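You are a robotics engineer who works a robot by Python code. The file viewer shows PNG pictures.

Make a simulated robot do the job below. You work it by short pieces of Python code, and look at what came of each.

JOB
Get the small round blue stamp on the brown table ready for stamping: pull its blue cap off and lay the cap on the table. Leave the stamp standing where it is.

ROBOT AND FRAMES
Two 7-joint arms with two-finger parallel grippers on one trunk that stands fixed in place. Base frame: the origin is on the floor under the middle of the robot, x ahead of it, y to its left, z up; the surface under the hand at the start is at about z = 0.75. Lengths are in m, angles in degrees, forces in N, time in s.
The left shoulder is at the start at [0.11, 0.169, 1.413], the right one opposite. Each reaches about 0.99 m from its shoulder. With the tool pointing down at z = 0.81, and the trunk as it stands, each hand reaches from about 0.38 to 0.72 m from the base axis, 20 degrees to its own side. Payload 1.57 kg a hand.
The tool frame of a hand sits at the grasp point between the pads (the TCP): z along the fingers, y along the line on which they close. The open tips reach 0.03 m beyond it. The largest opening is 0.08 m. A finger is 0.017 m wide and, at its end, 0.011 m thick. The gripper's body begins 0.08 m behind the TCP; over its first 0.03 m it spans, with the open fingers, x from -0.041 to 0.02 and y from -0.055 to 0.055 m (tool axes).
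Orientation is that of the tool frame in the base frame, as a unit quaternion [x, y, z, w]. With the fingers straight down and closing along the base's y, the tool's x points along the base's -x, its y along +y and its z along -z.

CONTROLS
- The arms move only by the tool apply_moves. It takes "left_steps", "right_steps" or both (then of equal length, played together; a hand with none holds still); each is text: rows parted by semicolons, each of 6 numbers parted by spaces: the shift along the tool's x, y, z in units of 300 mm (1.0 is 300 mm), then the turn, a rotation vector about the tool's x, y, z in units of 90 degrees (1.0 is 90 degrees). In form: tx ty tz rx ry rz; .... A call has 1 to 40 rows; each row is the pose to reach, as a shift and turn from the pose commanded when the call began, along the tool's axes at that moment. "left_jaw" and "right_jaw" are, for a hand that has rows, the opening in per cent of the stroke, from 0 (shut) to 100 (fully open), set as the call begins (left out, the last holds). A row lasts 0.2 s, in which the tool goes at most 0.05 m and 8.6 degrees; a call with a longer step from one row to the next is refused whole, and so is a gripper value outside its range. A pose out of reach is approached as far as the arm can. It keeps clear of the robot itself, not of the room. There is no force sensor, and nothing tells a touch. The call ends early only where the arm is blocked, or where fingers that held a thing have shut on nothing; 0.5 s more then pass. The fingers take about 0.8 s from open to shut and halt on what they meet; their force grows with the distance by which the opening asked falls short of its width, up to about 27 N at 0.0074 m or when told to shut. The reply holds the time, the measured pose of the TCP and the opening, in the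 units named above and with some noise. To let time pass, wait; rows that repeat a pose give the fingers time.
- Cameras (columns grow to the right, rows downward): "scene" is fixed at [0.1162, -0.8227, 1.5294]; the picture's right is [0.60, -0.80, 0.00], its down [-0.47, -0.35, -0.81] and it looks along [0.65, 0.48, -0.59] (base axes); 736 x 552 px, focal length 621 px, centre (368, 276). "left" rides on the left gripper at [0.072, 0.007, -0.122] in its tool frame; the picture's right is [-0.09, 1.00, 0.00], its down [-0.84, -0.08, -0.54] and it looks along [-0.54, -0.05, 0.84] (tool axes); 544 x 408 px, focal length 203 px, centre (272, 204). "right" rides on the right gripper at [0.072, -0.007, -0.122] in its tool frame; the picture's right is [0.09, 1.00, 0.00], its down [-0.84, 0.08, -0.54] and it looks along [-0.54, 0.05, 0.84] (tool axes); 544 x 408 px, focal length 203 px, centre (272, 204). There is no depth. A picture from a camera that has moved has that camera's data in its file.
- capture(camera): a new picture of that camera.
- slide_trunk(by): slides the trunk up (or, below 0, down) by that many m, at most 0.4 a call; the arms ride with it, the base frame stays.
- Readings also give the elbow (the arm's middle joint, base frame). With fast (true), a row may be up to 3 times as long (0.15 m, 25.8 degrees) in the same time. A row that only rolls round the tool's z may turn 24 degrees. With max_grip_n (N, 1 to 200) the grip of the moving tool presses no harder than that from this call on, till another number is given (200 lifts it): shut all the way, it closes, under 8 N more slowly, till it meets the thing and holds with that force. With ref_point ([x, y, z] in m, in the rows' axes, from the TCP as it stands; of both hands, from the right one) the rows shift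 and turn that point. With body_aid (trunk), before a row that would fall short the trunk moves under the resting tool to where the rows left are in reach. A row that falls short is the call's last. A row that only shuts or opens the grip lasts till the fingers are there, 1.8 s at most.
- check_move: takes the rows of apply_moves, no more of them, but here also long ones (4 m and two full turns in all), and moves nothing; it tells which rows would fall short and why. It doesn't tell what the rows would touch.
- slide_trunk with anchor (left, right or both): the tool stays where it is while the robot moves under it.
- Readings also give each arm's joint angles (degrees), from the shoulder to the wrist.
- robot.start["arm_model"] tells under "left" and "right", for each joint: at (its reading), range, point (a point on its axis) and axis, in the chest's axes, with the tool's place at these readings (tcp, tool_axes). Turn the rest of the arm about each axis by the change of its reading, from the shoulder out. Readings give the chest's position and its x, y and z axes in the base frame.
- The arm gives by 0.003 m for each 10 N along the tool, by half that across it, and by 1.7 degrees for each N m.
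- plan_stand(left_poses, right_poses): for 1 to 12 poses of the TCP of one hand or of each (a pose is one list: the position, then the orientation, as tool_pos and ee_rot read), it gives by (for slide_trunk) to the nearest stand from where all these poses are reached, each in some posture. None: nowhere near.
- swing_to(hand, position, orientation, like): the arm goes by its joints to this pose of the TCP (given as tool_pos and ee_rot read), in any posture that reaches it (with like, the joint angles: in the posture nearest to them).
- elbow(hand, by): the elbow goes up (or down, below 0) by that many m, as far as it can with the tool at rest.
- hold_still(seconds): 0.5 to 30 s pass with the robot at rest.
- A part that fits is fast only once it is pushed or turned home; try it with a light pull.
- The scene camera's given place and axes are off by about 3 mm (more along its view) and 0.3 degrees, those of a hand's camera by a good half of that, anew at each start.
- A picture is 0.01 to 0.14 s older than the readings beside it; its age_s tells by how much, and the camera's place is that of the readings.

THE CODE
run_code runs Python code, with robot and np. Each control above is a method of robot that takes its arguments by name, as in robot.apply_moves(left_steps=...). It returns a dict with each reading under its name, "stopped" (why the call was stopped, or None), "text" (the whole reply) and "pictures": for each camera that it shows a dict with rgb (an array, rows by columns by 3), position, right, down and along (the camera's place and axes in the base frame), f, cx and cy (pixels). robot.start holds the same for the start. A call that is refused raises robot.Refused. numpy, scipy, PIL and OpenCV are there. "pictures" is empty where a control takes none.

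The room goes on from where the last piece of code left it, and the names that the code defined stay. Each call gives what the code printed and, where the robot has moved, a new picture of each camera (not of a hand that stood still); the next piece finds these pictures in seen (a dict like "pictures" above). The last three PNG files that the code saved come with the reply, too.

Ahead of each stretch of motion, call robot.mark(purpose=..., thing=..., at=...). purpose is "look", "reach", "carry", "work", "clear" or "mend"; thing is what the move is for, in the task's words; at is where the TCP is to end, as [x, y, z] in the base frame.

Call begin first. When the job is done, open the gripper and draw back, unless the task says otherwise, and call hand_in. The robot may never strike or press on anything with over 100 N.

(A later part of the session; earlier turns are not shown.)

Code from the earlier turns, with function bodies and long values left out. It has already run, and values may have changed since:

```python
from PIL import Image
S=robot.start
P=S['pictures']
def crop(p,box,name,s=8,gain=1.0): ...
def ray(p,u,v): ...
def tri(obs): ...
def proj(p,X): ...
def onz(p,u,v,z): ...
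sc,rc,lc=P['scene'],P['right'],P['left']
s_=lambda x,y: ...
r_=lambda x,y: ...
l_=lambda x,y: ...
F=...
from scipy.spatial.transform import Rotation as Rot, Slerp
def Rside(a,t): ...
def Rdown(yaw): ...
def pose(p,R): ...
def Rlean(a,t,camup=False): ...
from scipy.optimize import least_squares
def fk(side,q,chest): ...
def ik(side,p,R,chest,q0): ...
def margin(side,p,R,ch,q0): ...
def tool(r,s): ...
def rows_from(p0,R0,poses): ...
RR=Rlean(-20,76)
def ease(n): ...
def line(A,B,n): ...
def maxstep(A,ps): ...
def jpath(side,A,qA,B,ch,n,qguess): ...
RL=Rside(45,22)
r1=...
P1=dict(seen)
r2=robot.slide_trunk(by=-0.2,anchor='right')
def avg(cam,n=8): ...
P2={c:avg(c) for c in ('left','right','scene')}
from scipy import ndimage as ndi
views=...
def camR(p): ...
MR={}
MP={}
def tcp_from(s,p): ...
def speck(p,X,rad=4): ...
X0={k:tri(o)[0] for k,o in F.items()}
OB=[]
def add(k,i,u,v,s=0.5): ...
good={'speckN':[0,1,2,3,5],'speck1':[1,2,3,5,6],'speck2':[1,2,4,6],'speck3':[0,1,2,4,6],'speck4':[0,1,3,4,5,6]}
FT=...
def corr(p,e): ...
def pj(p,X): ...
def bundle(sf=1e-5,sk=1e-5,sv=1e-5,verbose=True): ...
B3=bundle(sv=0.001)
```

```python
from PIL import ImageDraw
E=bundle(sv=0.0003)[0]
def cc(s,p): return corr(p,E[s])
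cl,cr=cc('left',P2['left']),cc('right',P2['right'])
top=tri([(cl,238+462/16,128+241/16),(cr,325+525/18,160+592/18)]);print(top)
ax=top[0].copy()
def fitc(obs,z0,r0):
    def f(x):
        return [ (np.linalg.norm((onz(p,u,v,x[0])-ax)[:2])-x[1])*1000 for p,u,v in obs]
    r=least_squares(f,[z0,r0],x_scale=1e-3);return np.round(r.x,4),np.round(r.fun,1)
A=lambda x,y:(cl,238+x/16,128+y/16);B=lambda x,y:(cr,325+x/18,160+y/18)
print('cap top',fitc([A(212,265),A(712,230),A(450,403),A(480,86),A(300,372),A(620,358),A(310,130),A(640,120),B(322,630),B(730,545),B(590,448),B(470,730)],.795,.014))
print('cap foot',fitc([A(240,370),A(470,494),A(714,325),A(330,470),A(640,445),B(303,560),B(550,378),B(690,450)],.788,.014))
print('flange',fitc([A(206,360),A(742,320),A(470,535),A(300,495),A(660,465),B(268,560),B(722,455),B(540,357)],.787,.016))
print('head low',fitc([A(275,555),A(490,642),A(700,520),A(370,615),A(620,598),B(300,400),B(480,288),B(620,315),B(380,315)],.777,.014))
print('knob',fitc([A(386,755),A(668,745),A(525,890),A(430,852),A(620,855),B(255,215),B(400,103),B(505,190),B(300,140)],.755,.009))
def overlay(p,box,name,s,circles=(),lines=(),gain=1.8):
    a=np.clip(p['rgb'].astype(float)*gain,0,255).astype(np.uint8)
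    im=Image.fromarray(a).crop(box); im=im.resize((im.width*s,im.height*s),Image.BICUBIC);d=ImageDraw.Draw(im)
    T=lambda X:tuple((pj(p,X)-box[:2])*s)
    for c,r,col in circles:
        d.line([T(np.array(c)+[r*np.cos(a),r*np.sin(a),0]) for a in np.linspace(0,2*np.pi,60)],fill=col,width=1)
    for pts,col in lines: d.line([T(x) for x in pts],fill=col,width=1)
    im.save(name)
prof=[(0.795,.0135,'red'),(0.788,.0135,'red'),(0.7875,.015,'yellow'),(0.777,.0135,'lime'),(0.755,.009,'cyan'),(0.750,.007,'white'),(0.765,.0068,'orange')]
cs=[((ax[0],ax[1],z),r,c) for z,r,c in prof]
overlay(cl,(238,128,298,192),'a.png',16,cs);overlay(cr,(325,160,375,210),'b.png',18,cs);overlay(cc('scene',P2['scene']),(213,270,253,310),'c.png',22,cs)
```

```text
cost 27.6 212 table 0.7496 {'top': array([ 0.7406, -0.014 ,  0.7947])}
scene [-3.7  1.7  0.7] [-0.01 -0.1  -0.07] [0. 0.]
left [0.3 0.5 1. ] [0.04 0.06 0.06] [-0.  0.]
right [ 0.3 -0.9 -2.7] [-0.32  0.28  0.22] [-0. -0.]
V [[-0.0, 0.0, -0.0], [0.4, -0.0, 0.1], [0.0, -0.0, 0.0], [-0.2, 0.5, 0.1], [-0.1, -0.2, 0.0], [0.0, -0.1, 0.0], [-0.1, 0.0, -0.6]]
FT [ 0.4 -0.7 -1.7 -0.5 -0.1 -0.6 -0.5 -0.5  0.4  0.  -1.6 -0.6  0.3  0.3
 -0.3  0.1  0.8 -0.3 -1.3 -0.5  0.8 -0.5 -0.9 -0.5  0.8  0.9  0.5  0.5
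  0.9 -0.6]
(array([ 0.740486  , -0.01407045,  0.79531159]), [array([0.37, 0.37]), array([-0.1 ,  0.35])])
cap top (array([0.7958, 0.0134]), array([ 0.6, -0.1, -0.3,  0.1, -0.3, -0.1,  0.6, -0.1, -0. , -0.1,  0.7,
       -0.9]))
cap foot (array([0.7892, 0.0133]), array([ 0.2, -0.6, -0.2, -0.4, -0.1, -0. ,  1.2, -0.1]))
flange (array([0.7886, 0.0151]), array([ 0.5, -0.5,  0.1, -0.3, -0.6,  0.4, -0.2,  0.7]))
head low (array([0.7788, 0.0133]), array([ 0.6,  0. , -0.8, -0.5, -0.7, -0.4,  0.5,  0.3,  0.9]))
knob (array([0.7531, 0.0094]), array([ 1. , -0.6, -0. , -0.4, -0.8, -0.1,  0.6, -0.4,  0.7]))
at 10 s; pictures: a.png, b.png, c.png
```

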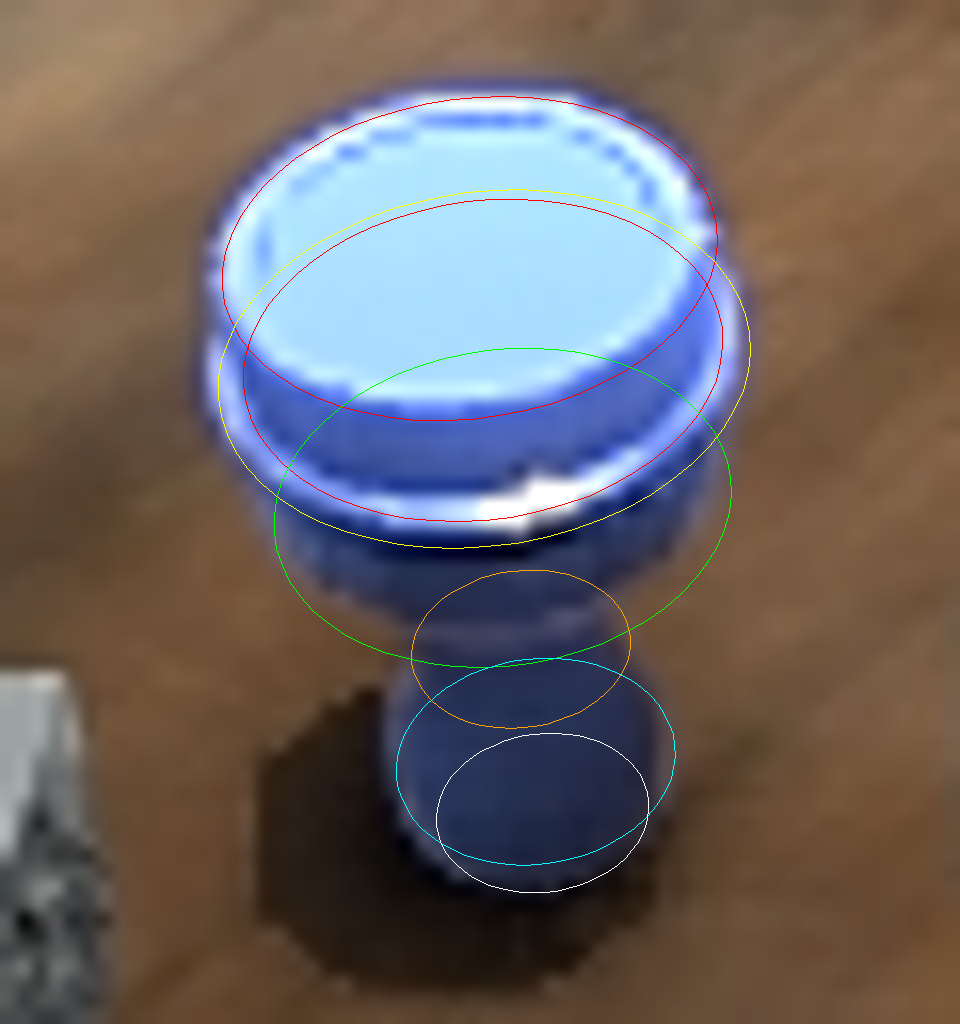

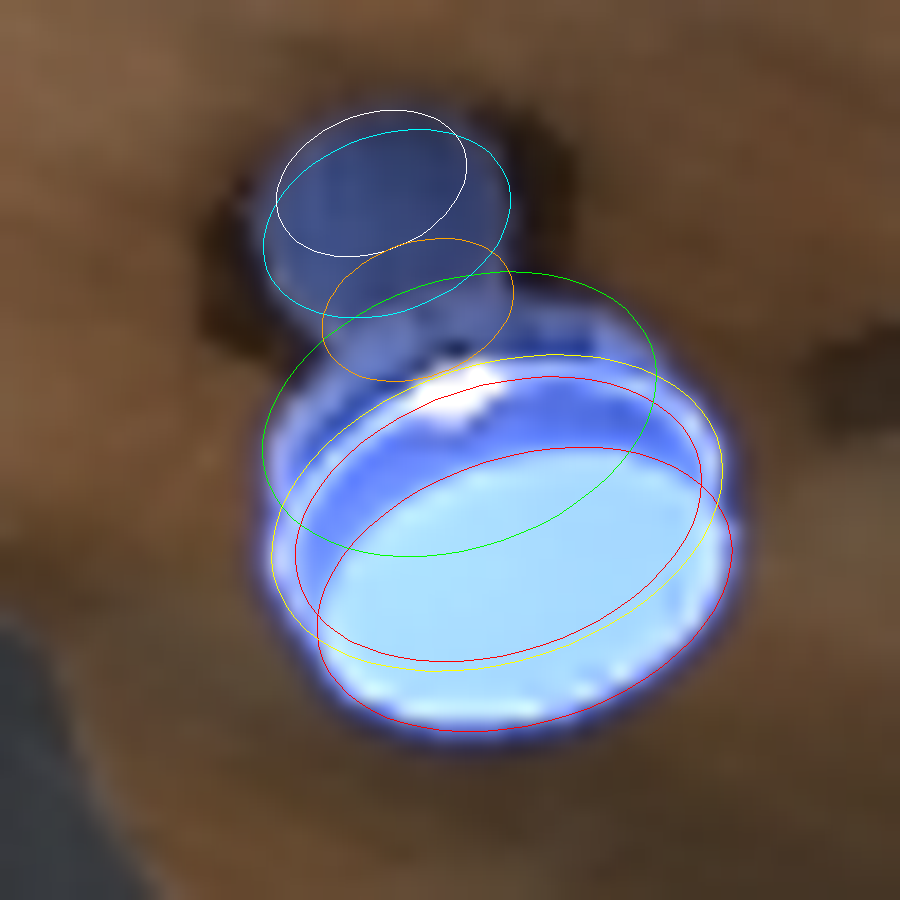

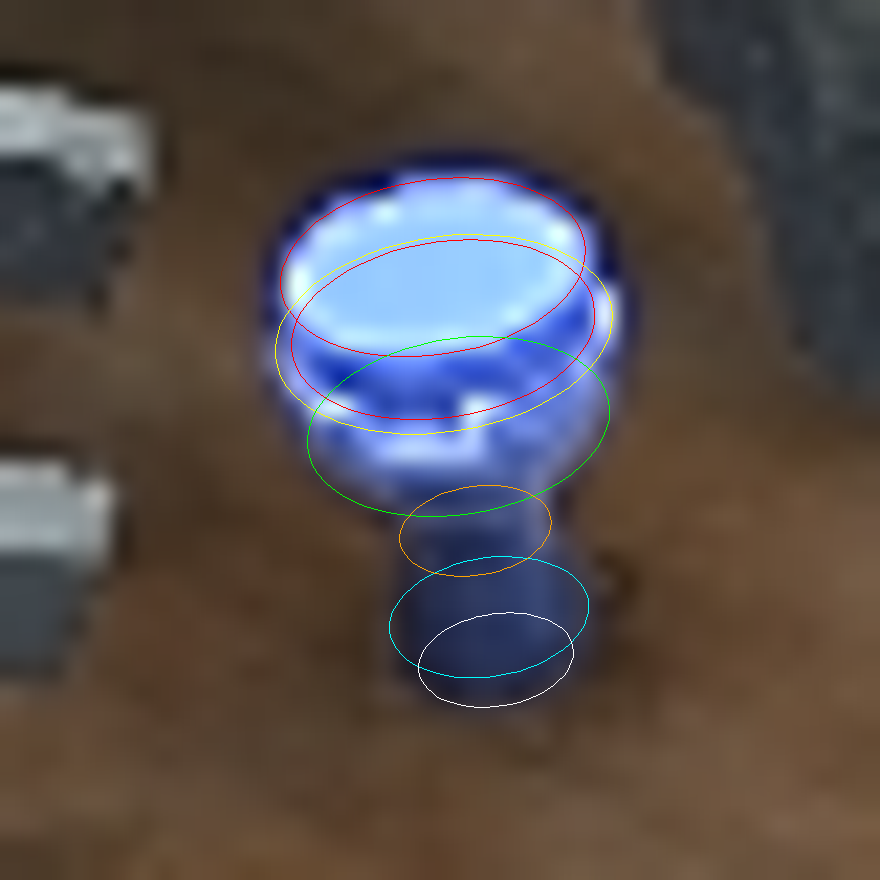

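```python
ZT=0.7498;AX=np.array([0.7407,-0.0138,0.0])
gL=AX+[0,0,ZT+0.0138]-RL.apply([0,0,0.020])
nowL=(tcp_from('left',P2['left'])[0],RL)
print(gL,nowL[0],np.degrees((tcp_from('left',P2['left'])[1]*RL.inv()).as_rotvec()))
st=rows_from(*nowL,line(nowL,(gL,RL),7))
ck=robot.check_move(left_steps=st)['text'];print(ck)
def fingers(t,R,w,col='yellow'):
    return [([t+R.apply([x,sg*w/2,z]) for x,z in ((.0085,0),(.0085,.03),(-.0085,.03),(-.0085,0))],col) for sg in (1,-1)]
prof=[(0.7956,.0134,'red'),(0.7886,.015,'yellow'),(0.755,.009,'cyan'),(0.750,.007,'white')]
def circ(a,dz=0): return [((a[0],a[1],z+dz),r,c) for z,r,c in prof]
def around(p,X,h): u,v=pj(p,X);return (int(u)-h,int(v)-h,int(u)+h,int(v)+h)
if ck.startswith('every'):
    robot.mark(purpose='reach',thing='small round blue stamp',at=[float(x) for x in gL])
    r3=robot.apply_moves(left_steps=st);print(r3['text'])
    P3={c:avg(c,4) for c in ('left','right','scene')}
    tL=tcp_from('left',P3['left']);print(tL[0],np.degrees((tL[1]*RL.inv()).as_rotvec()))
    for c,n in (('left','a'),('right','b')):
        p=cc(c,P3[c]);overlay(p,around(p,AX+[0,0,0.772],48),n+'.png',10,circ(AX),fingers(*tL,0.044))
```

```text
[ 7.27587640e-01 -6.87640181e-04  7.71092132e-01] [0.6982161  0.02616714 0.79693258] [-0.06230125 -0.20031044 -0.04072821]
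every row is in reach
t: 12.1
left_tool_pos: [0.7274, -0.0017, 0.7684]
left_ee_rot: [0.765, -0.317, 0.518, 0.214]
left_gripper_width: 0.0441
left_joint angles: [35.0, 6.7, -28.0, 18.0, 10.8, -23.7, 108.8]
left_elbow: [0.3691, 0.1236, 0.8472]
right_tool_pos: [0.7182, -0.1331, 0.8737]
right_ee_rot: [-0.173, 0.977, 0.021, 0.121]
right_gripper_width: 0.0442
right_joint angles: [-52.0, 37.6, 33.9, -0.8, -12.6, -28.0, -36.4]
right_elbow: [0.4696, -0.1063, 1.1404]
left joints allow a turn about the tool's z of: [300.0, -70.0]
trunk travel left (down, up): [-0.527, 0.363]
chest position: [0.0034, -0.0009, 1.1278]
chest axes: [[1.0, 0.0, -0.0029], [0.0, 1.0, -0.0002], [0.0029, 0.0002, 1.0]]
[ 0.72744805 -0.00302638  0.77079016] [-0.26329247 -0.16574344 -0.04064943]
at 12 s; pictures: scene, left, a.png, b.png
```

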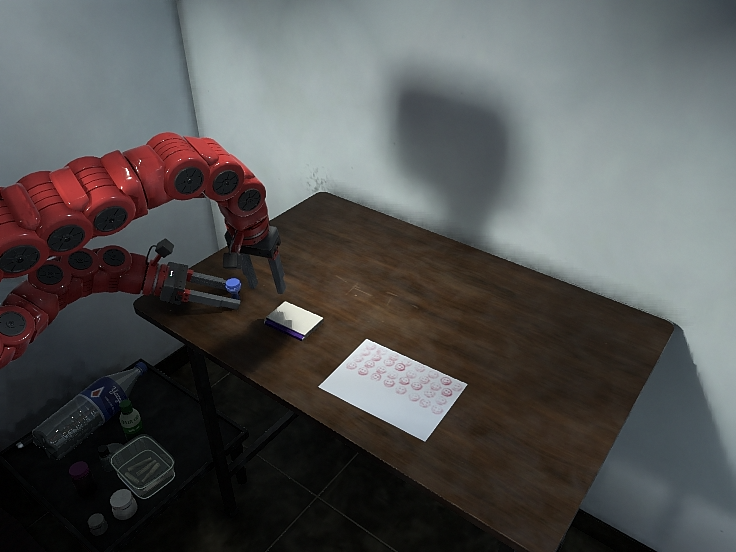

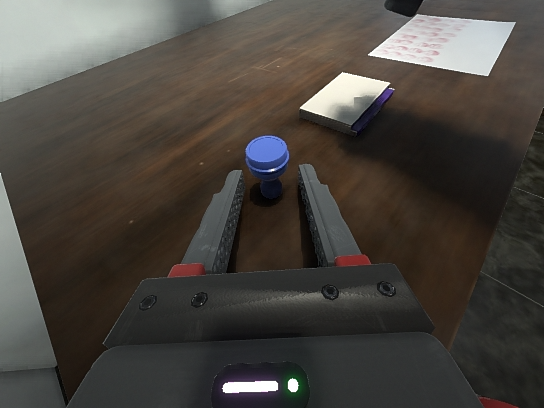

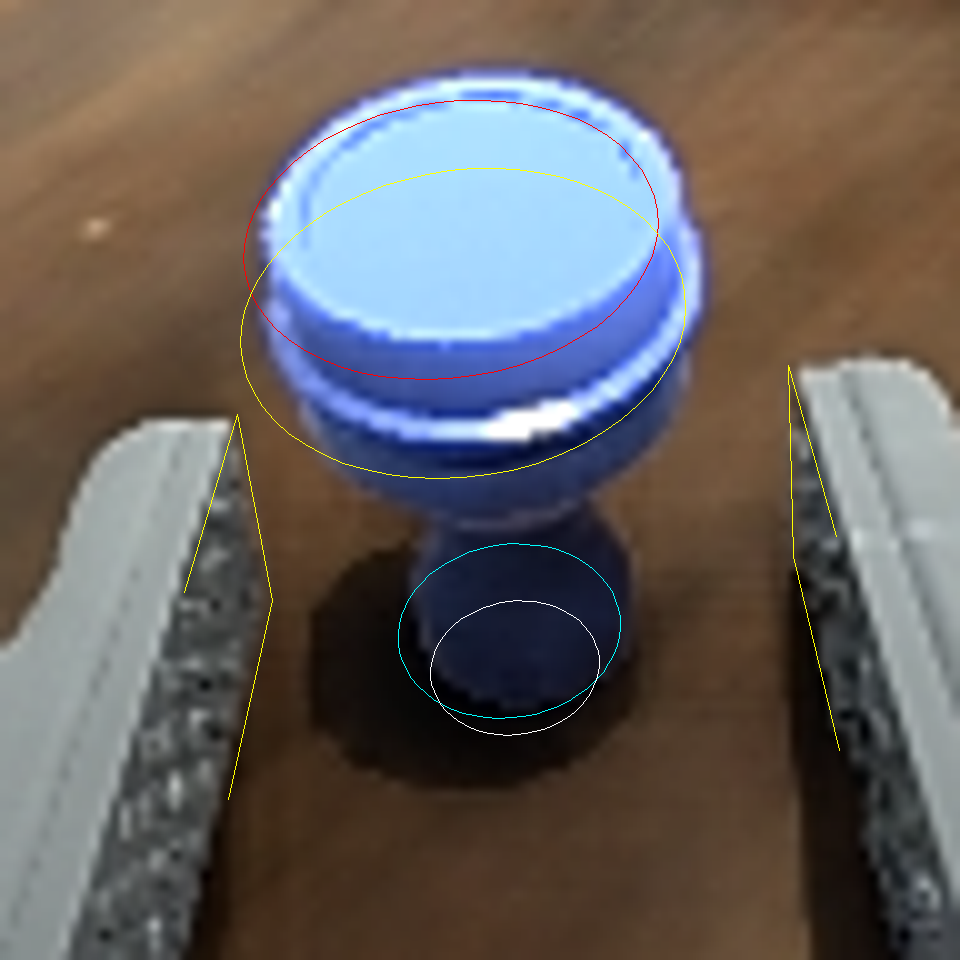

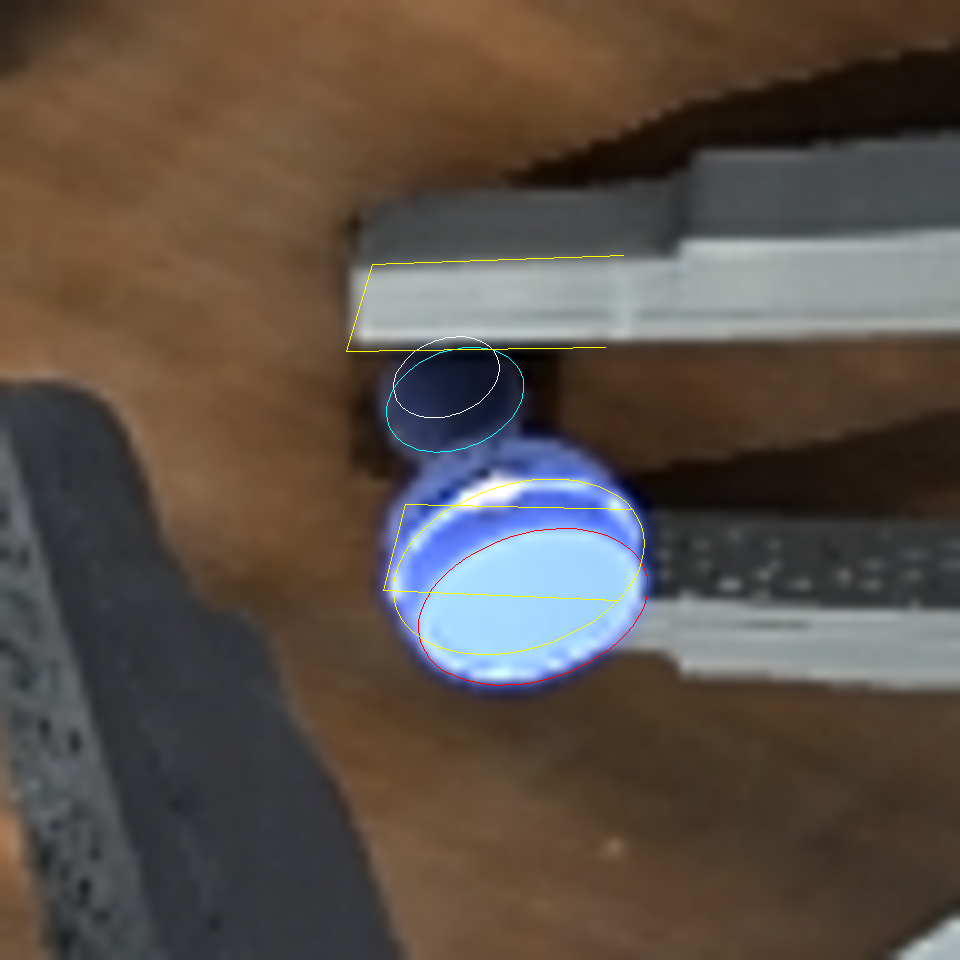

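```python
views+= [('left',P3['left'])]
X0.update(B3[2])
for k in ('speck1','speck2','speck3','speck4'):
    r=speck(views[7][1],X0[k]);print(k,np.round(r,1));add(k,7,r[0],r[1],0.3)
bl=around(cc('left',P3['left']),AX+[0,0,0.772],48);br=around(cc('right',P3['right']),AX+[0,0,0.772],48)
add('top',7,bl[0]+47.1,bl[1]+20.3,0.3)
FT+=[(5,7,[.0085,.022,.03],br[0]+35.0,br[1]+34.3)]
print(P3['right']['position'],P2['right']['position'])
E,V,X,zt=bundle(sv=0.001)
t7=tcp_from(*views[7]);tt=t7[0]+V[7];print('TCP',tt,'corner clearance',(tt+t7[1].apply([-.0085,0,.03]))[2]-zt)
print('axis pt in tool',t7[1].inv().apply(np.r_[X['top'][:2],zt+0.0138]-tt))
print('prev',tcp_from(*views[6])[0]+V[6],'delta',tt-tcp_from(*views[6])[0]-V[6],'cmd',gL-nowL[0])
crop(P3['scene'],(150,240,270,330),'a.png',10,2.2)
crop(P3['left'],(225,160,320,230),'b.png',12,4)
```

```text
speck1 [131.3 221.7  44.4 132.2 225.1]
speck2 [201.5 163.5  61.7 201.6 167.3]
speck3 [228.7 150.8  31.7 228.4 154.4]
speck4 [278.2  66.5  59.2 277.8  69.3]
[ 0.6276 -0.176   0.9738] [ 0.6276 -0.1759  0.9743]
cost 24.4 227 table 0.7495 {'top': array([ 0.7406, -0.0144,  0.7946])}
scene [-2.8  1.3  0.6] [-0.03 -0.11 -0.09] [0. 0.]
left [0.3 0.5 0.9] [0.06 0.04 0.04] [0. 0.]
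right [ 0.1 -0.5 -1.8] [-0.08  0.24  0.14] [-0. -0.]
V [[-0.2, 0.2, -0.1], [1.4, 0.2, 1.5], [0.2, -0.3, -0.1], [-0.3, 0.7, 1.0], [-0.2, -1.0, -0.3], [-0.1, -0.1, 0.9], [0.0, -0.8, -1.2], [-0.3, 1.7, -1.7]]
FT [ 0.6 -0.6 -1.1 -0.3  0.1 -0.5 -0.4 -0.4  0.5  0.2 -1.1 -0.2  0.4  0.3
 -0.2  0.2  1.  -0.2 -0.8 -0.2  0.9 -0.5 -0.8 -0.4  0.4  0.5  0.1  0.3
  0.6 -0.8  1.1  0.1]
TCP [ 0.72716873 -0.00132222  0.76910218] corner clearance 0.00064487041355199
axis pt in tool [ 0.00151863 -0.00029118  0.01959503]
prev [0.69824753 0.02538377 0.79571896] delta [ 0.0289212  -0.02670599 -0.02661678] cmd [ 0.02937154 -0.02685478 -0.02584045]
at 12 s; pictures: a.png, b.png
```

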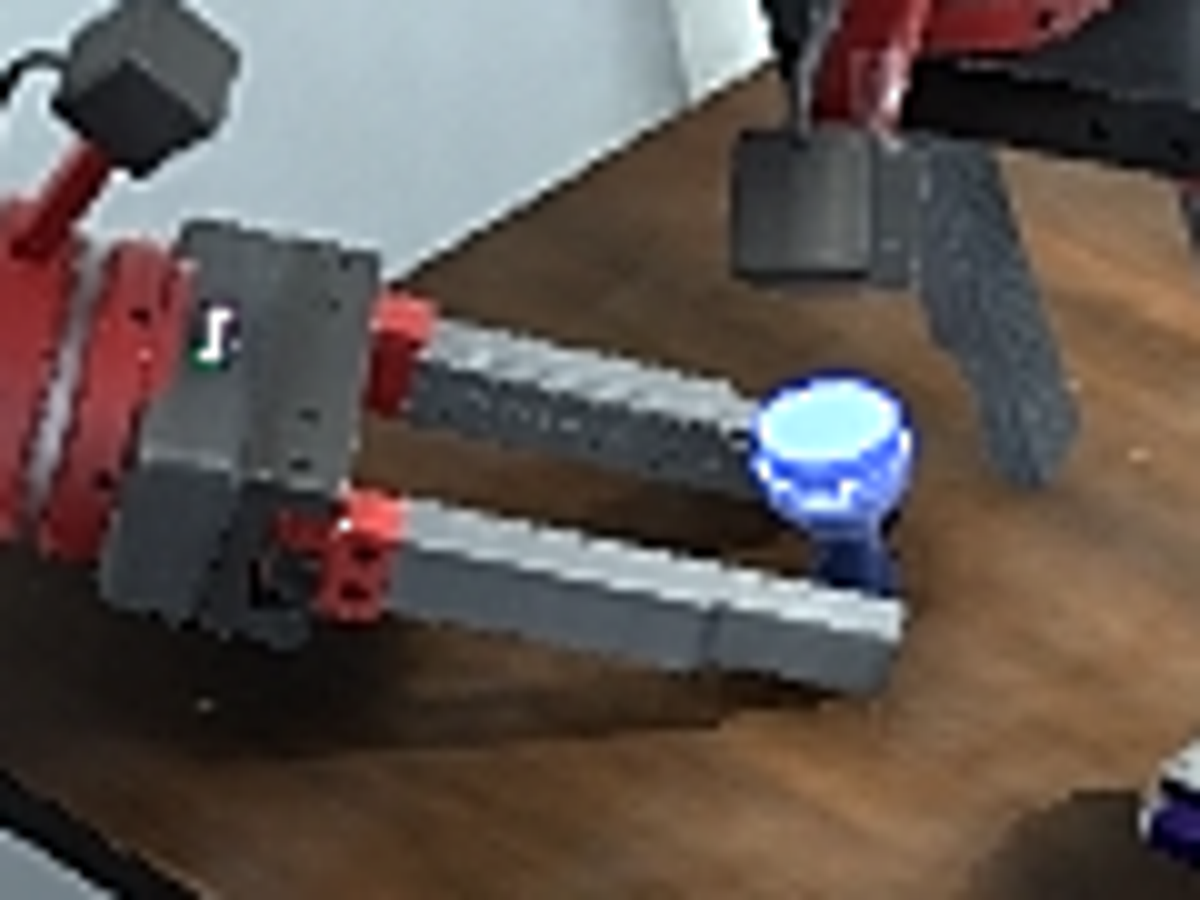

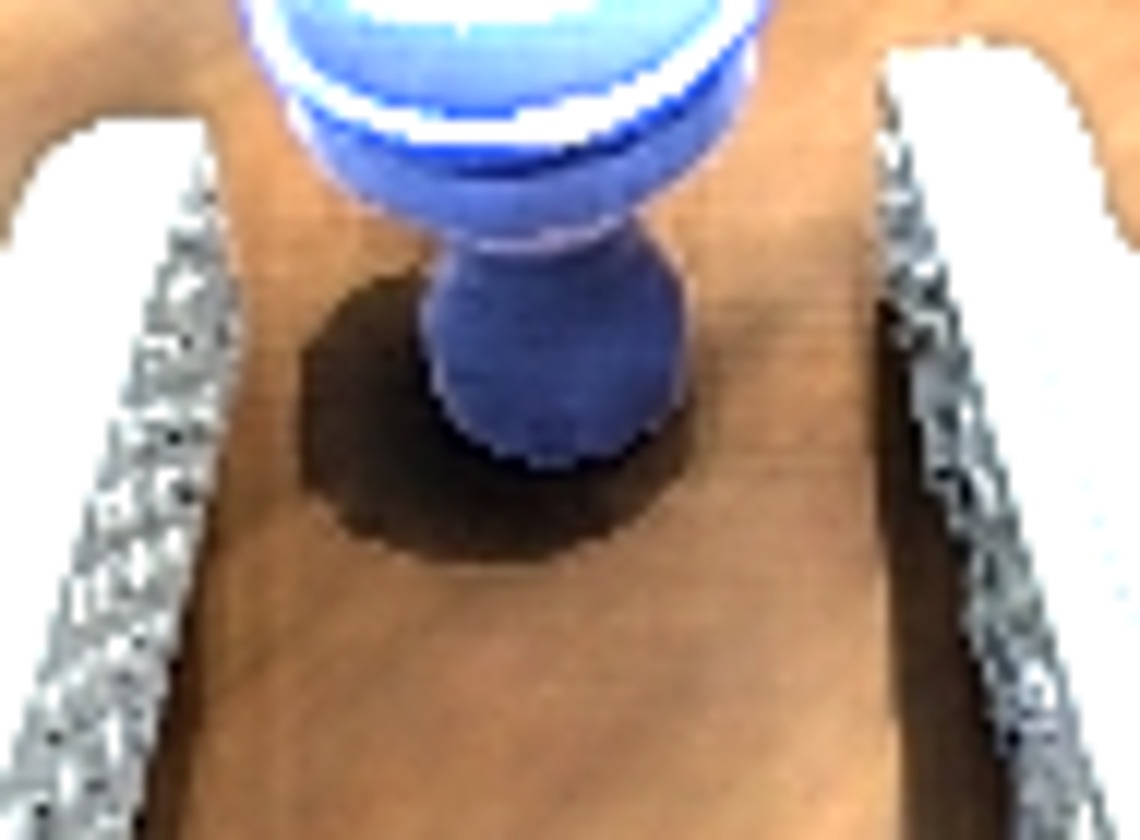

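```python
nowL=(tt,RL);gL=tt+[0,0,0.0008]+RL.apply([0,-0.0002,0])
robot.mark(purpose='reach',thing='small round blue stamp',at=[float(x) for x in gL])
r4=robot.apply_moves(left_steps=rows_from(*nowL,[(gL,RL)]*5),left_jaw=0,max_grip_n=22);print(r4['text'])
P4={c:avg(c,4) for c in ('left','right','scene')}
crop(P4['left'],bl,'a.png',10,1.8);crop(P4['right'],br,'b.png',10,1.8)
```

```text
t: 14.1
left_tool_pos: [0.728, -0.0015, 0.7694]
left_ee_rot: [0.765, -0.316, 0.518, 0.215]
left_gripper_width: 0.0163
left_joint angles: [35.3, 6.8, -28.0, 17.9, 11.0, -23.6, 108.9]
left_elbow: [0.3708, 0.1235, 0.8471]
right_tool_pos: [0.7182, -0.1349, 0.8723]
right_ee_rot: [-0.173, 0.977, 0.021, 0.121]
right_gripper_width: 0.0442
right_joint angles: [-52.0, 37.6, 33.9, -0.8, -12.6, -28.0, -36.4]
right_elbow: [0.4696, -0.1063, 1.1404]
left joints allow a turn about the tool's z of: [300.0, -70.0]
trunk travel left (down, up): [-0.527, 0.363]
chest position: [0.0035, -0.0008, 1.1277]
chest axes: [[1.0, 0.0, -0.0029], [0.0, 1.0, -0.0002], [0.0029, 0.0002, 1.0]]
at 14 s; pictures: scene, left, a.png, b.png
```

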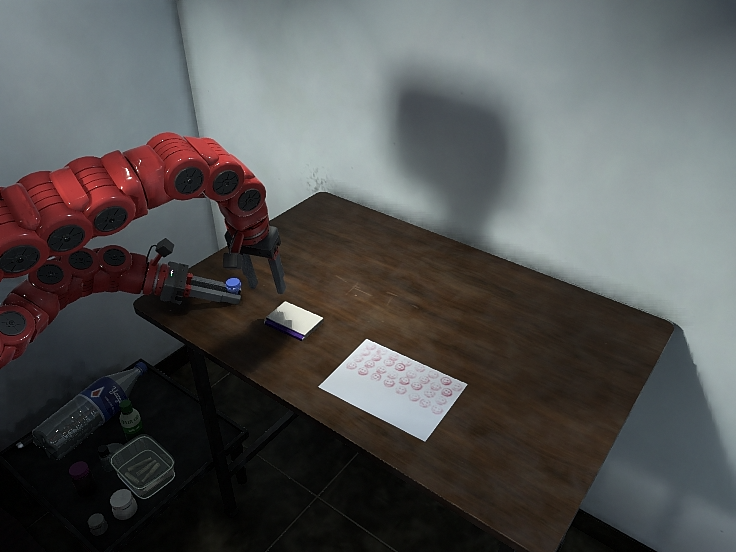

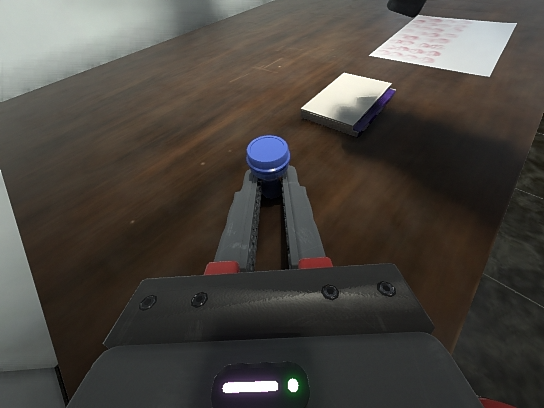

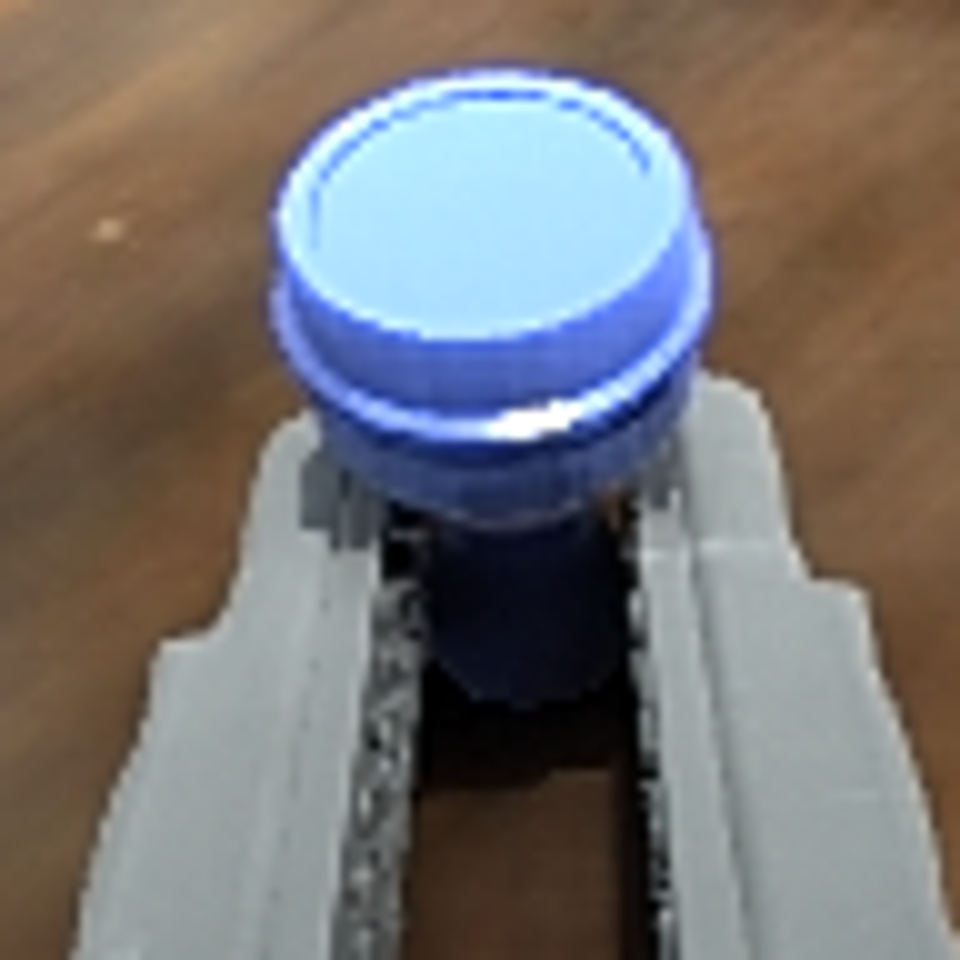

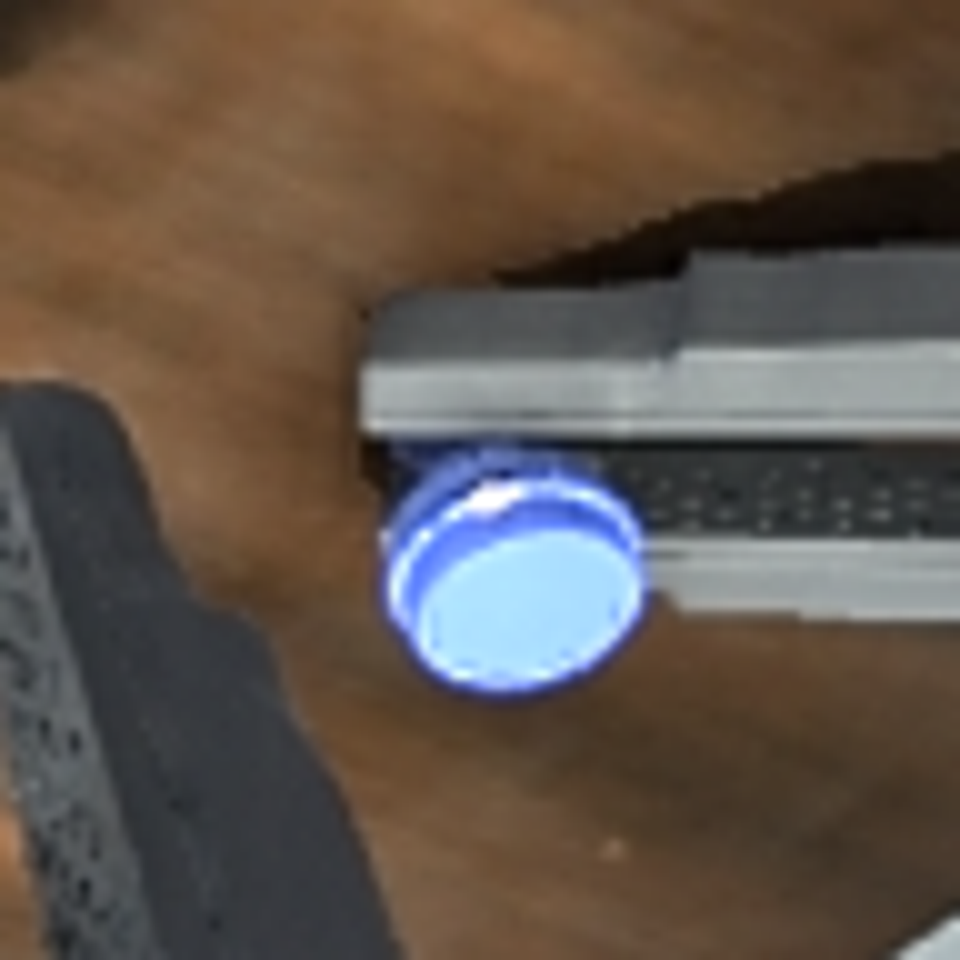

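```python
TOP=np.array([0.7405,-0.0143,0.7950])
nowR=(tcp_from(*views[5])[0]+V[5]*0.6,RR)
gR=TOP-[0,0,0.0047]-RR.apply([0.003,0,0.03])
hR=gR+[0,0,0.013]
st=rows_from(*nowR,line(nowR,(hR,RR),9))
ck=robot.check_move(right_steps=rows_from(*nowR,line(nowR,(hR,RR),9)+[(gR,RR),(gR+[0,0,0.03],RR),(gR+[-0.045,-0.055,0.02],RR),(gR+[-0.045,-0.055,-0.038],RR)]))['text'];print(ck,gR)
if ck.startswith('every'):
    robot.mark(purpose='reach',thing='blue cap',at=[float(x) for x in gR])
    r5=robot.apply_moves(right_steps=st,right_jaw=50);print(r5['text'])
    P5={c:avg(c,4) for c in ('left','right','scene')}
    tR=tcp_from('right',P5['right']);print(hR,tR[0],np.degrees((tR[1]*RR.inv()).as_rotvec()))
    bx={}
    for c,n in (('left','a'),('right','b')):
        p=cc(c,P5[c]);bx[c]=around(p,TOP,48);overlay(p,bx[c],n+'.png',10,circ(TOP,-0.0006)[:2],fingers(*tR,r5['right_gripper_width']))
```

```text
every row is in reach [ 0.73641537 -0.01578668  0.82013464]
t: 16.4
left_tool_pos: [0.7279, -0.0013, 0.7694]
left_ee_rot: [0.765, -0.317, 0.518, 0.216]
left_gripper_width: 0.0163
left_joint angles: [34.6, 6.9, -27.5, 18.0, 11.8, -23.6, 109.3]
left_elbow: [0.373, 0.124, 0.8465]
right_tool_pos: [0.7344, -0.0165, 0.8307]
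right_ee_rot: [-0.173, 0.977, 0.021, 0.12]
right_gripper_width: 0.0397
right_joint angles: [-50.4, 31.4, 25.2, 1.9, 1.6, -29.0, -20.3]
right_elbow: [0.4783, -0.0366, 1.0849]
right joints allow a turn about the tool's z of: [190.0, -160.0]
trunk travel left (down, up): [-0.527, 0.363]
chest position: [0.0043, 0.0005, 1.1297]
chest axes: [[1.0, 0.0, -0.0029], [0.0, 1.0, -0.0004], [0.0029, 0.0004, 1.0]]
[ 0.73641537 -0.01578668  0.83313464] [ 0.73478709 -0.0157025   0.83218334] [-0.10572009  0.05308798  0.01106832]
at 16 s; pictures: scene, right, a.png, b.png
```

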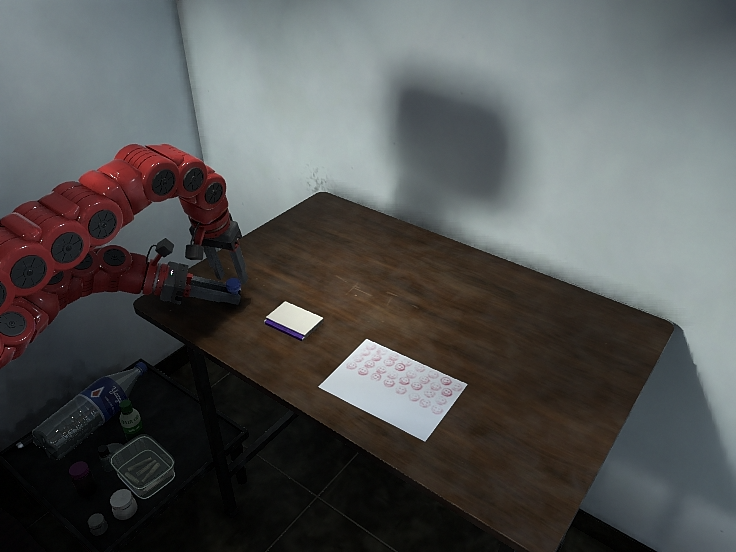

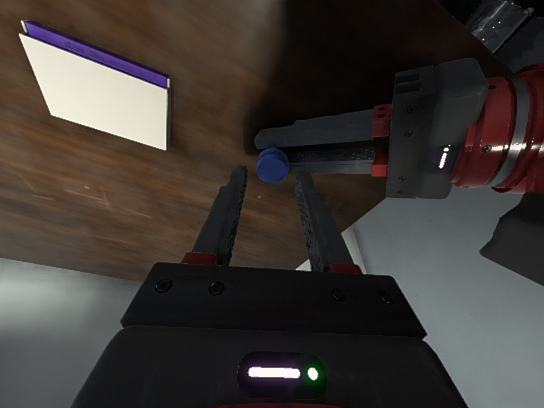

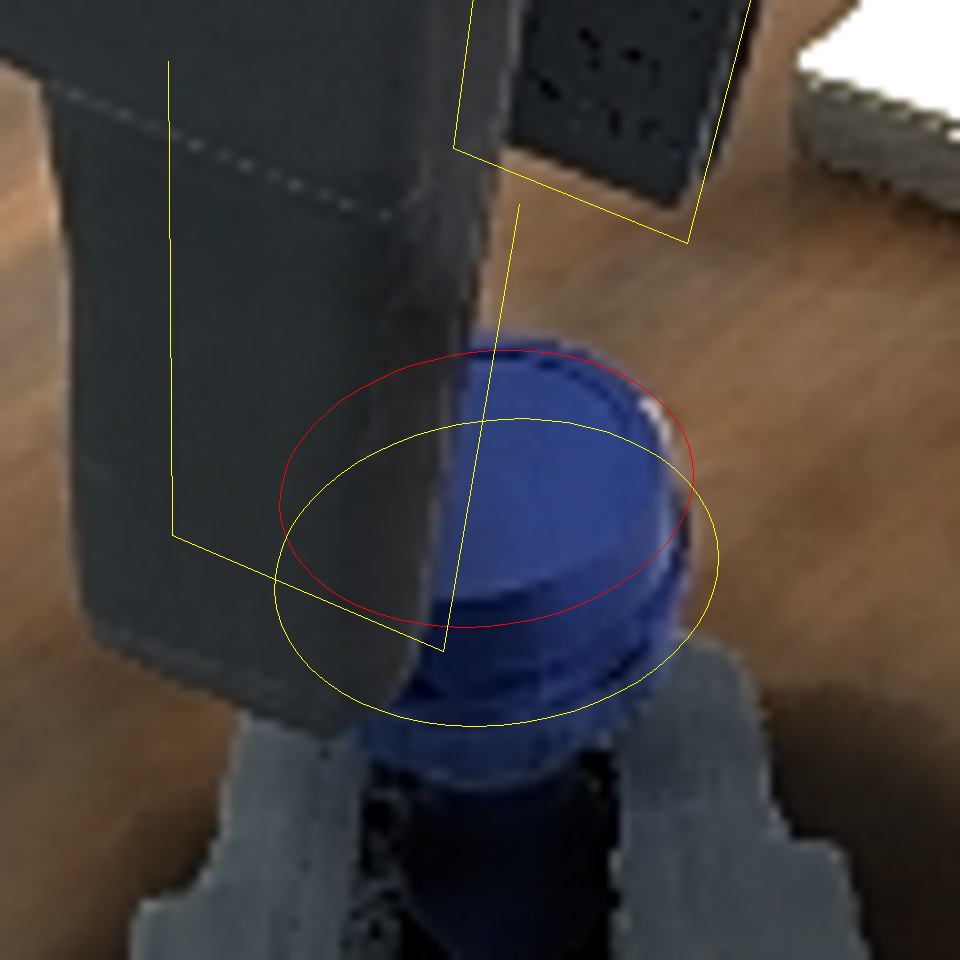

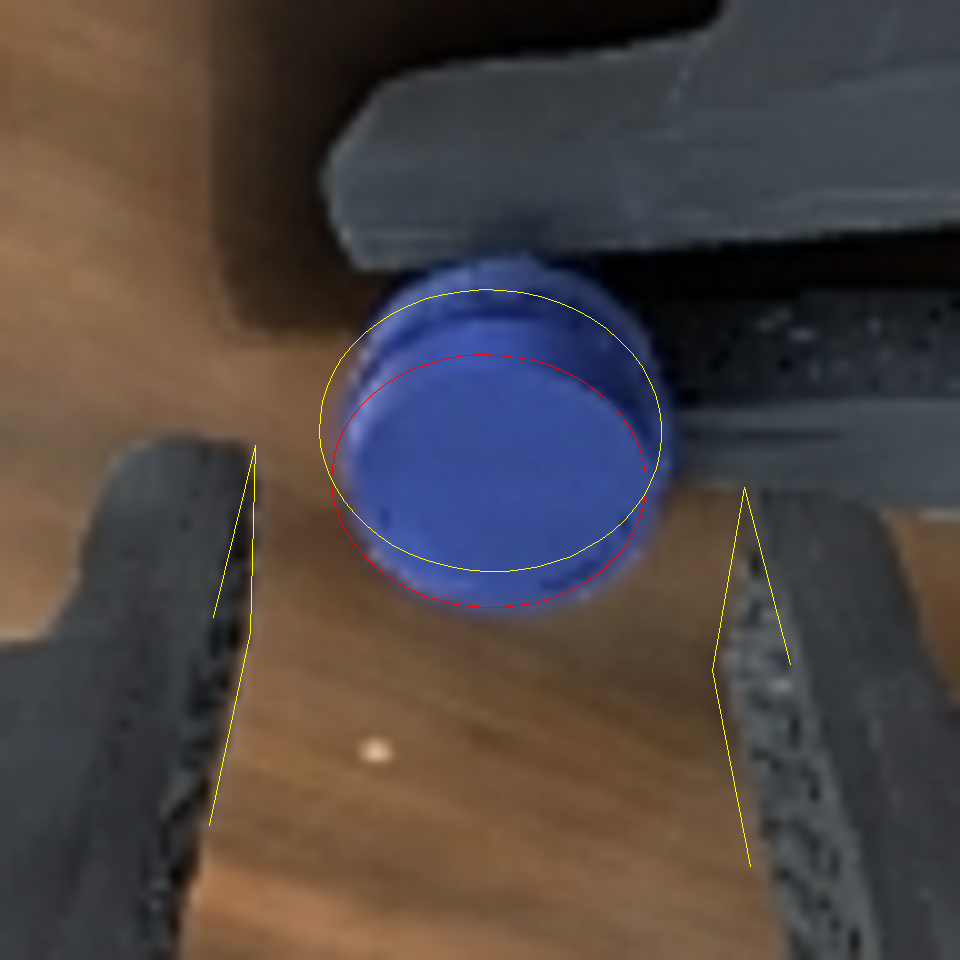

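```python
views+=[('left',P5['left']),('right',P5['right'])]
X0.update(X)
for i in (8,9):
    for k in ('speck1','speck2','speck3','speck4'):
        r=speck(cc(*views[i]),X0[k]);print(i,k,np.round(r,1))
        if r[2]>14: add(k,i,r[0],r[1],0.3)
a_=lambda x,y:(bx['left'][0]+x/10,bx['left'][1]+y/10);b_=lambda x,y:(bx['right'][0]+x/10,bx['right'][1]+y/10)
print('cap px in left',a_(465,464),'before',bl[0]+48.2,bl[1]+20.3)
add('top',8,*a_(465,464),0.5);add('top',9,*b_(503,492),0.3)
FT+=[(8,9,[.0085,-.02,.03],*a_(680,212)),(9,9,[.0085,-.02,.03],*b_(255,443)),(9,9,[.0085,.02,.03],*b_(756,488))]
E,V,X,zt=bundle(sv=0.001)
t9=tcp_from(*views[9]);tr=t9[0]+V[9];print('TCP right',tr,'top',X['top'])
g=X['top']+[0,0,0.0003]-[0,0,0.0047]-RR.apply([0.003,0,0.03]);print('move',g-tr,RR.inv().apply(g-tr))
c8=cc(*views[8]);c8['position']=c8['position']+V[8];c9=cc(*views[9]);c9['position']=c9['position']+V[9]
cs=circ(X['top'],X['top'][2]+0.0003-0.7956)[:2]
overlay(c8,bx['left'],'a.png',10,cs,fingers(tr,t9[1],0.04),2.5);overlay(c9,bx['right'],'b.png',10,cs,fingers(tr,t9[1],0.04),2.5)
```

```text
8 speck1 [132.5 221.6  47.7 134.  222.8]
8 speck2 [202.7 163.6  56.2 203.8 164.8]
8 speck3 [227.5 151.6  11.4 230.8 152.1]
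8 speck4 [277.7  70.4  20.3 279.7  67.5]
9 speck1 [308.4 213.6  10.6 312.6 210.4]
9 speck2 [259.7 197.1  47.6 258.6 197.1]
9 speck3 [240.5 186.8   4.3 239.2 186. ]
9 speck4 [ 86.9 187.5  67.5  85.3 187.6]
cap px in left (267.5, 148.4) before 267.2 148.3
cost 40.3 253 table 0.7494 {'top': array([ 0.7409, -0.0142,  0.7946])}
scene [-2.6  1.2  0.5] [-0.03 -0.12 -0.1 ] [0. 0.]
left [0.2 0.6 1. ] [0.08 0.05 0.04] [0. 0.]
right [-0.1 -0.6 -1.6] [-0.11  0.27  0.12] [-0. -0.]
V [[-0.2, 0.2, -0.1], [1.5, 0.3, 1.6], [0.3, -0.2, -0.1], [-0.4, 0.9, 1.0], [-0.0, -0.7, -0.4], [-0.1, 0.1, 0.9], [0.3, -0.6, -1.3], [-0.1, 1.9, -1.7], [-1.6, 0.1, -0.3], [0.1, -1.2, 0.3]]
FT [ 0.8 -0.7 -0.8 -0.3  0.1 -0.6 -0.4 -0.5  0.7  0.2 -0.8 -0.2  0.4  0.3
 -0.1  0.2  1.2 -0.2 -0.6 -0.3  0.9 -0.6 -0.8 -0.5  0.4  0.6  0.1  0.3
  0.5 -0.8  1.1  0.2  0.   0.2  0.1  0.2 -0.7 -0. ]
TCP right [ 0.73489799 -0.01687681  0.83250748] top [ 0.74086504 -0.0142202   0.79461841]
move [ 0.00188242  0.00116993 -0.01245443] [0.0009084  0.00045555 0.01260922]
at 16 s; pictures: a.png, b.png
```

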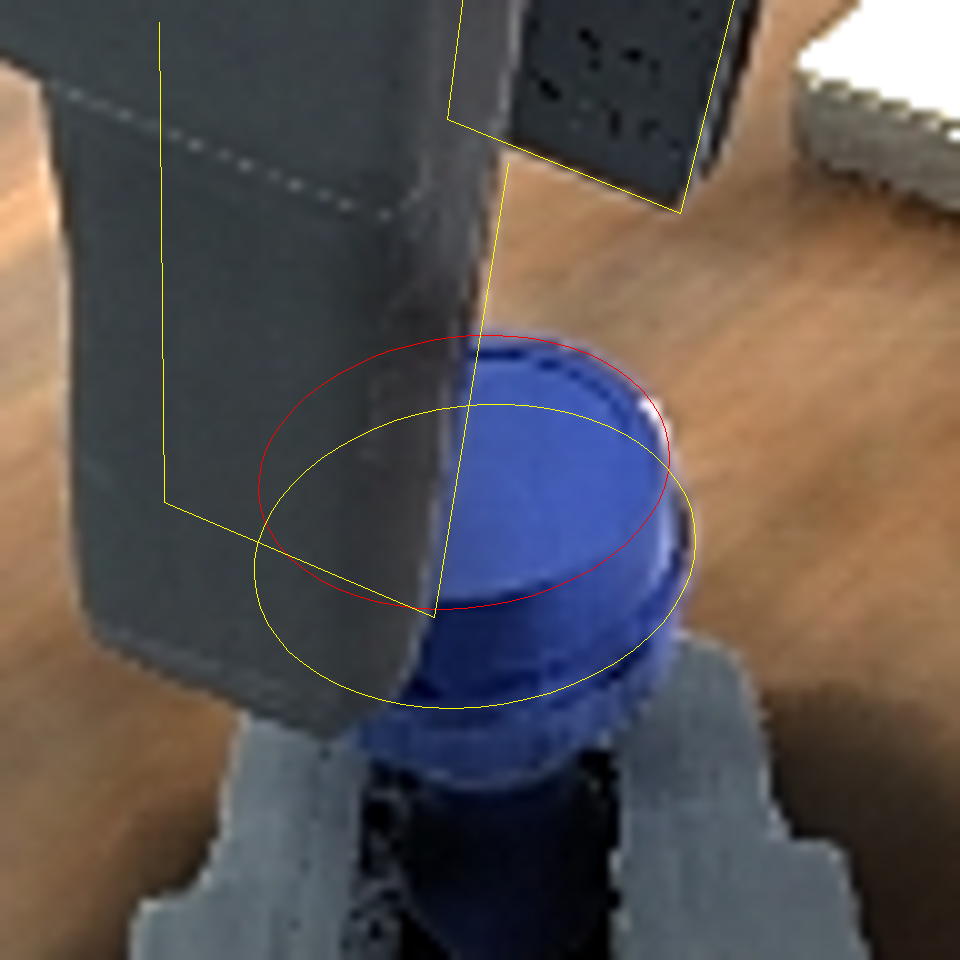

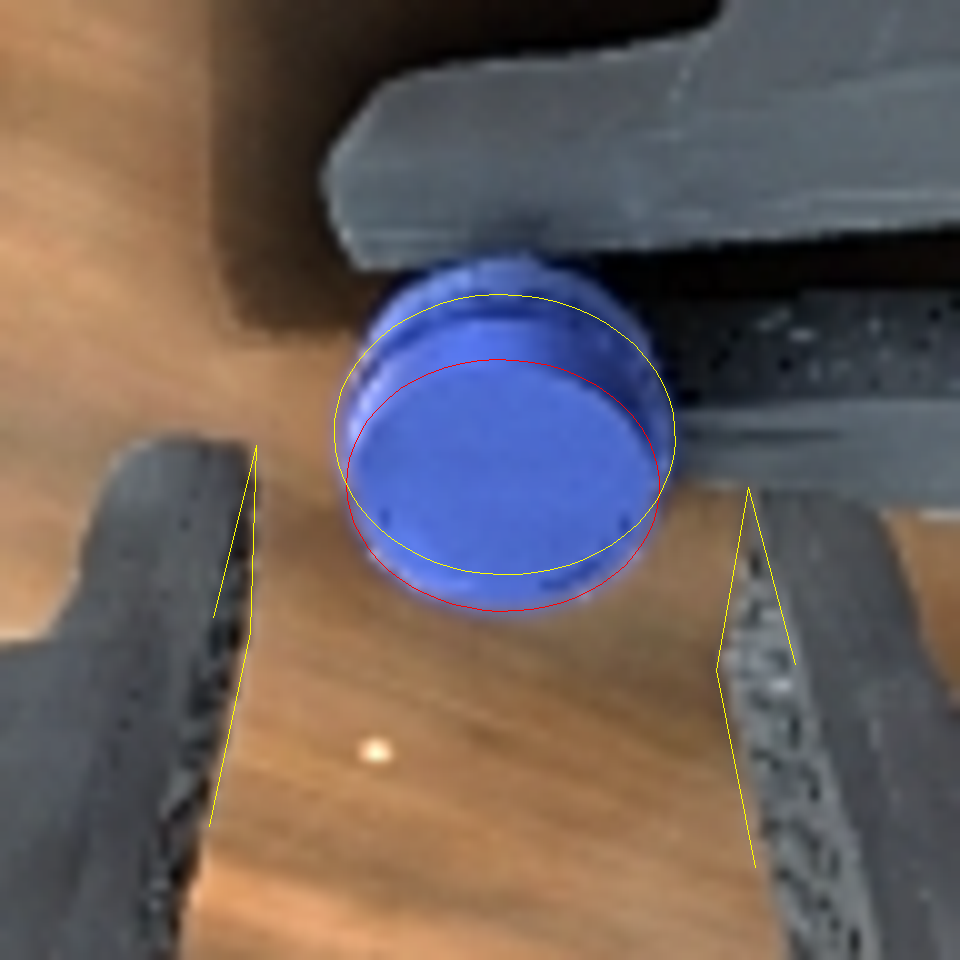

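```python
nowR=(tr,RR);gR=tr+np.array([0.0018,0.0009,-0.0123])
robot.mark(purpose='reach',thing='blue cap',at=[float(x) for x in gR])
r6=robot.apply_moves(right_steps=rows_from(*nowR,line(nowR,(gR,RR),3)));print(r6['text'])
P6={c:avg(c,4) for c in ('left','right')}
d8=dict(c8,rgb=P6['left']['rgb']);d9=dict(c9,rgb=P6['right']['rgb'],position=c9['position']+gR-tr)
overlay(d8,bx['left'],'a.png',10,cs,fingers(gR,t9[1],0.04),2.5);overlay(d9,bx['right'],'b.png',10,cs,fingers(gR,t9[1],0.04),2.5)
print(gR,tcp_from('right',P6['right'])[0])
```

```text
t: 17.5
left_tool_pos: [0.7279, -0.0013, 0.7694]
left_ee_rot: [0.765, -0.317, 0.518, 0.216]
left_gripper_width: 0.0163
left_joint angles: [34.6, 6.9, -27.5, 18.0, 11.8, -23.6, 109.2]
left_elbow: [0.373, 0.124, 0.8465]
right_tool_pos: [0.7397, -0.0147, 0.8205]
right_ee_rot: [-0.173, 0.977, 0.021, 0.121]
right_gripper_width: 0.0397
right_joint angles: [-48.9, 31.3, 24.2, 1.3, 1.9, -28.1, -19.8]
right_elbow: [0.4809, -0.0401, 1.0784]
right joints allow a turn about the tool's z of: [190.0, -160.0]
trunk travel left (down, up): [-0.527, 0.363]
chest position: [0.0044, 0.0005, 1.1297]
chest axes: [[1.0, 0.0, -0.003], [0.0, 1.0, -0.0004], [0.003, 0.0004, 1.0]]
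[ 0.73669799 -0.01597681  0.82020748] [ 0.73856254 -0.01320732  0.82036972]
at 17 s; pictures: scene, right, a.png, b.png
```

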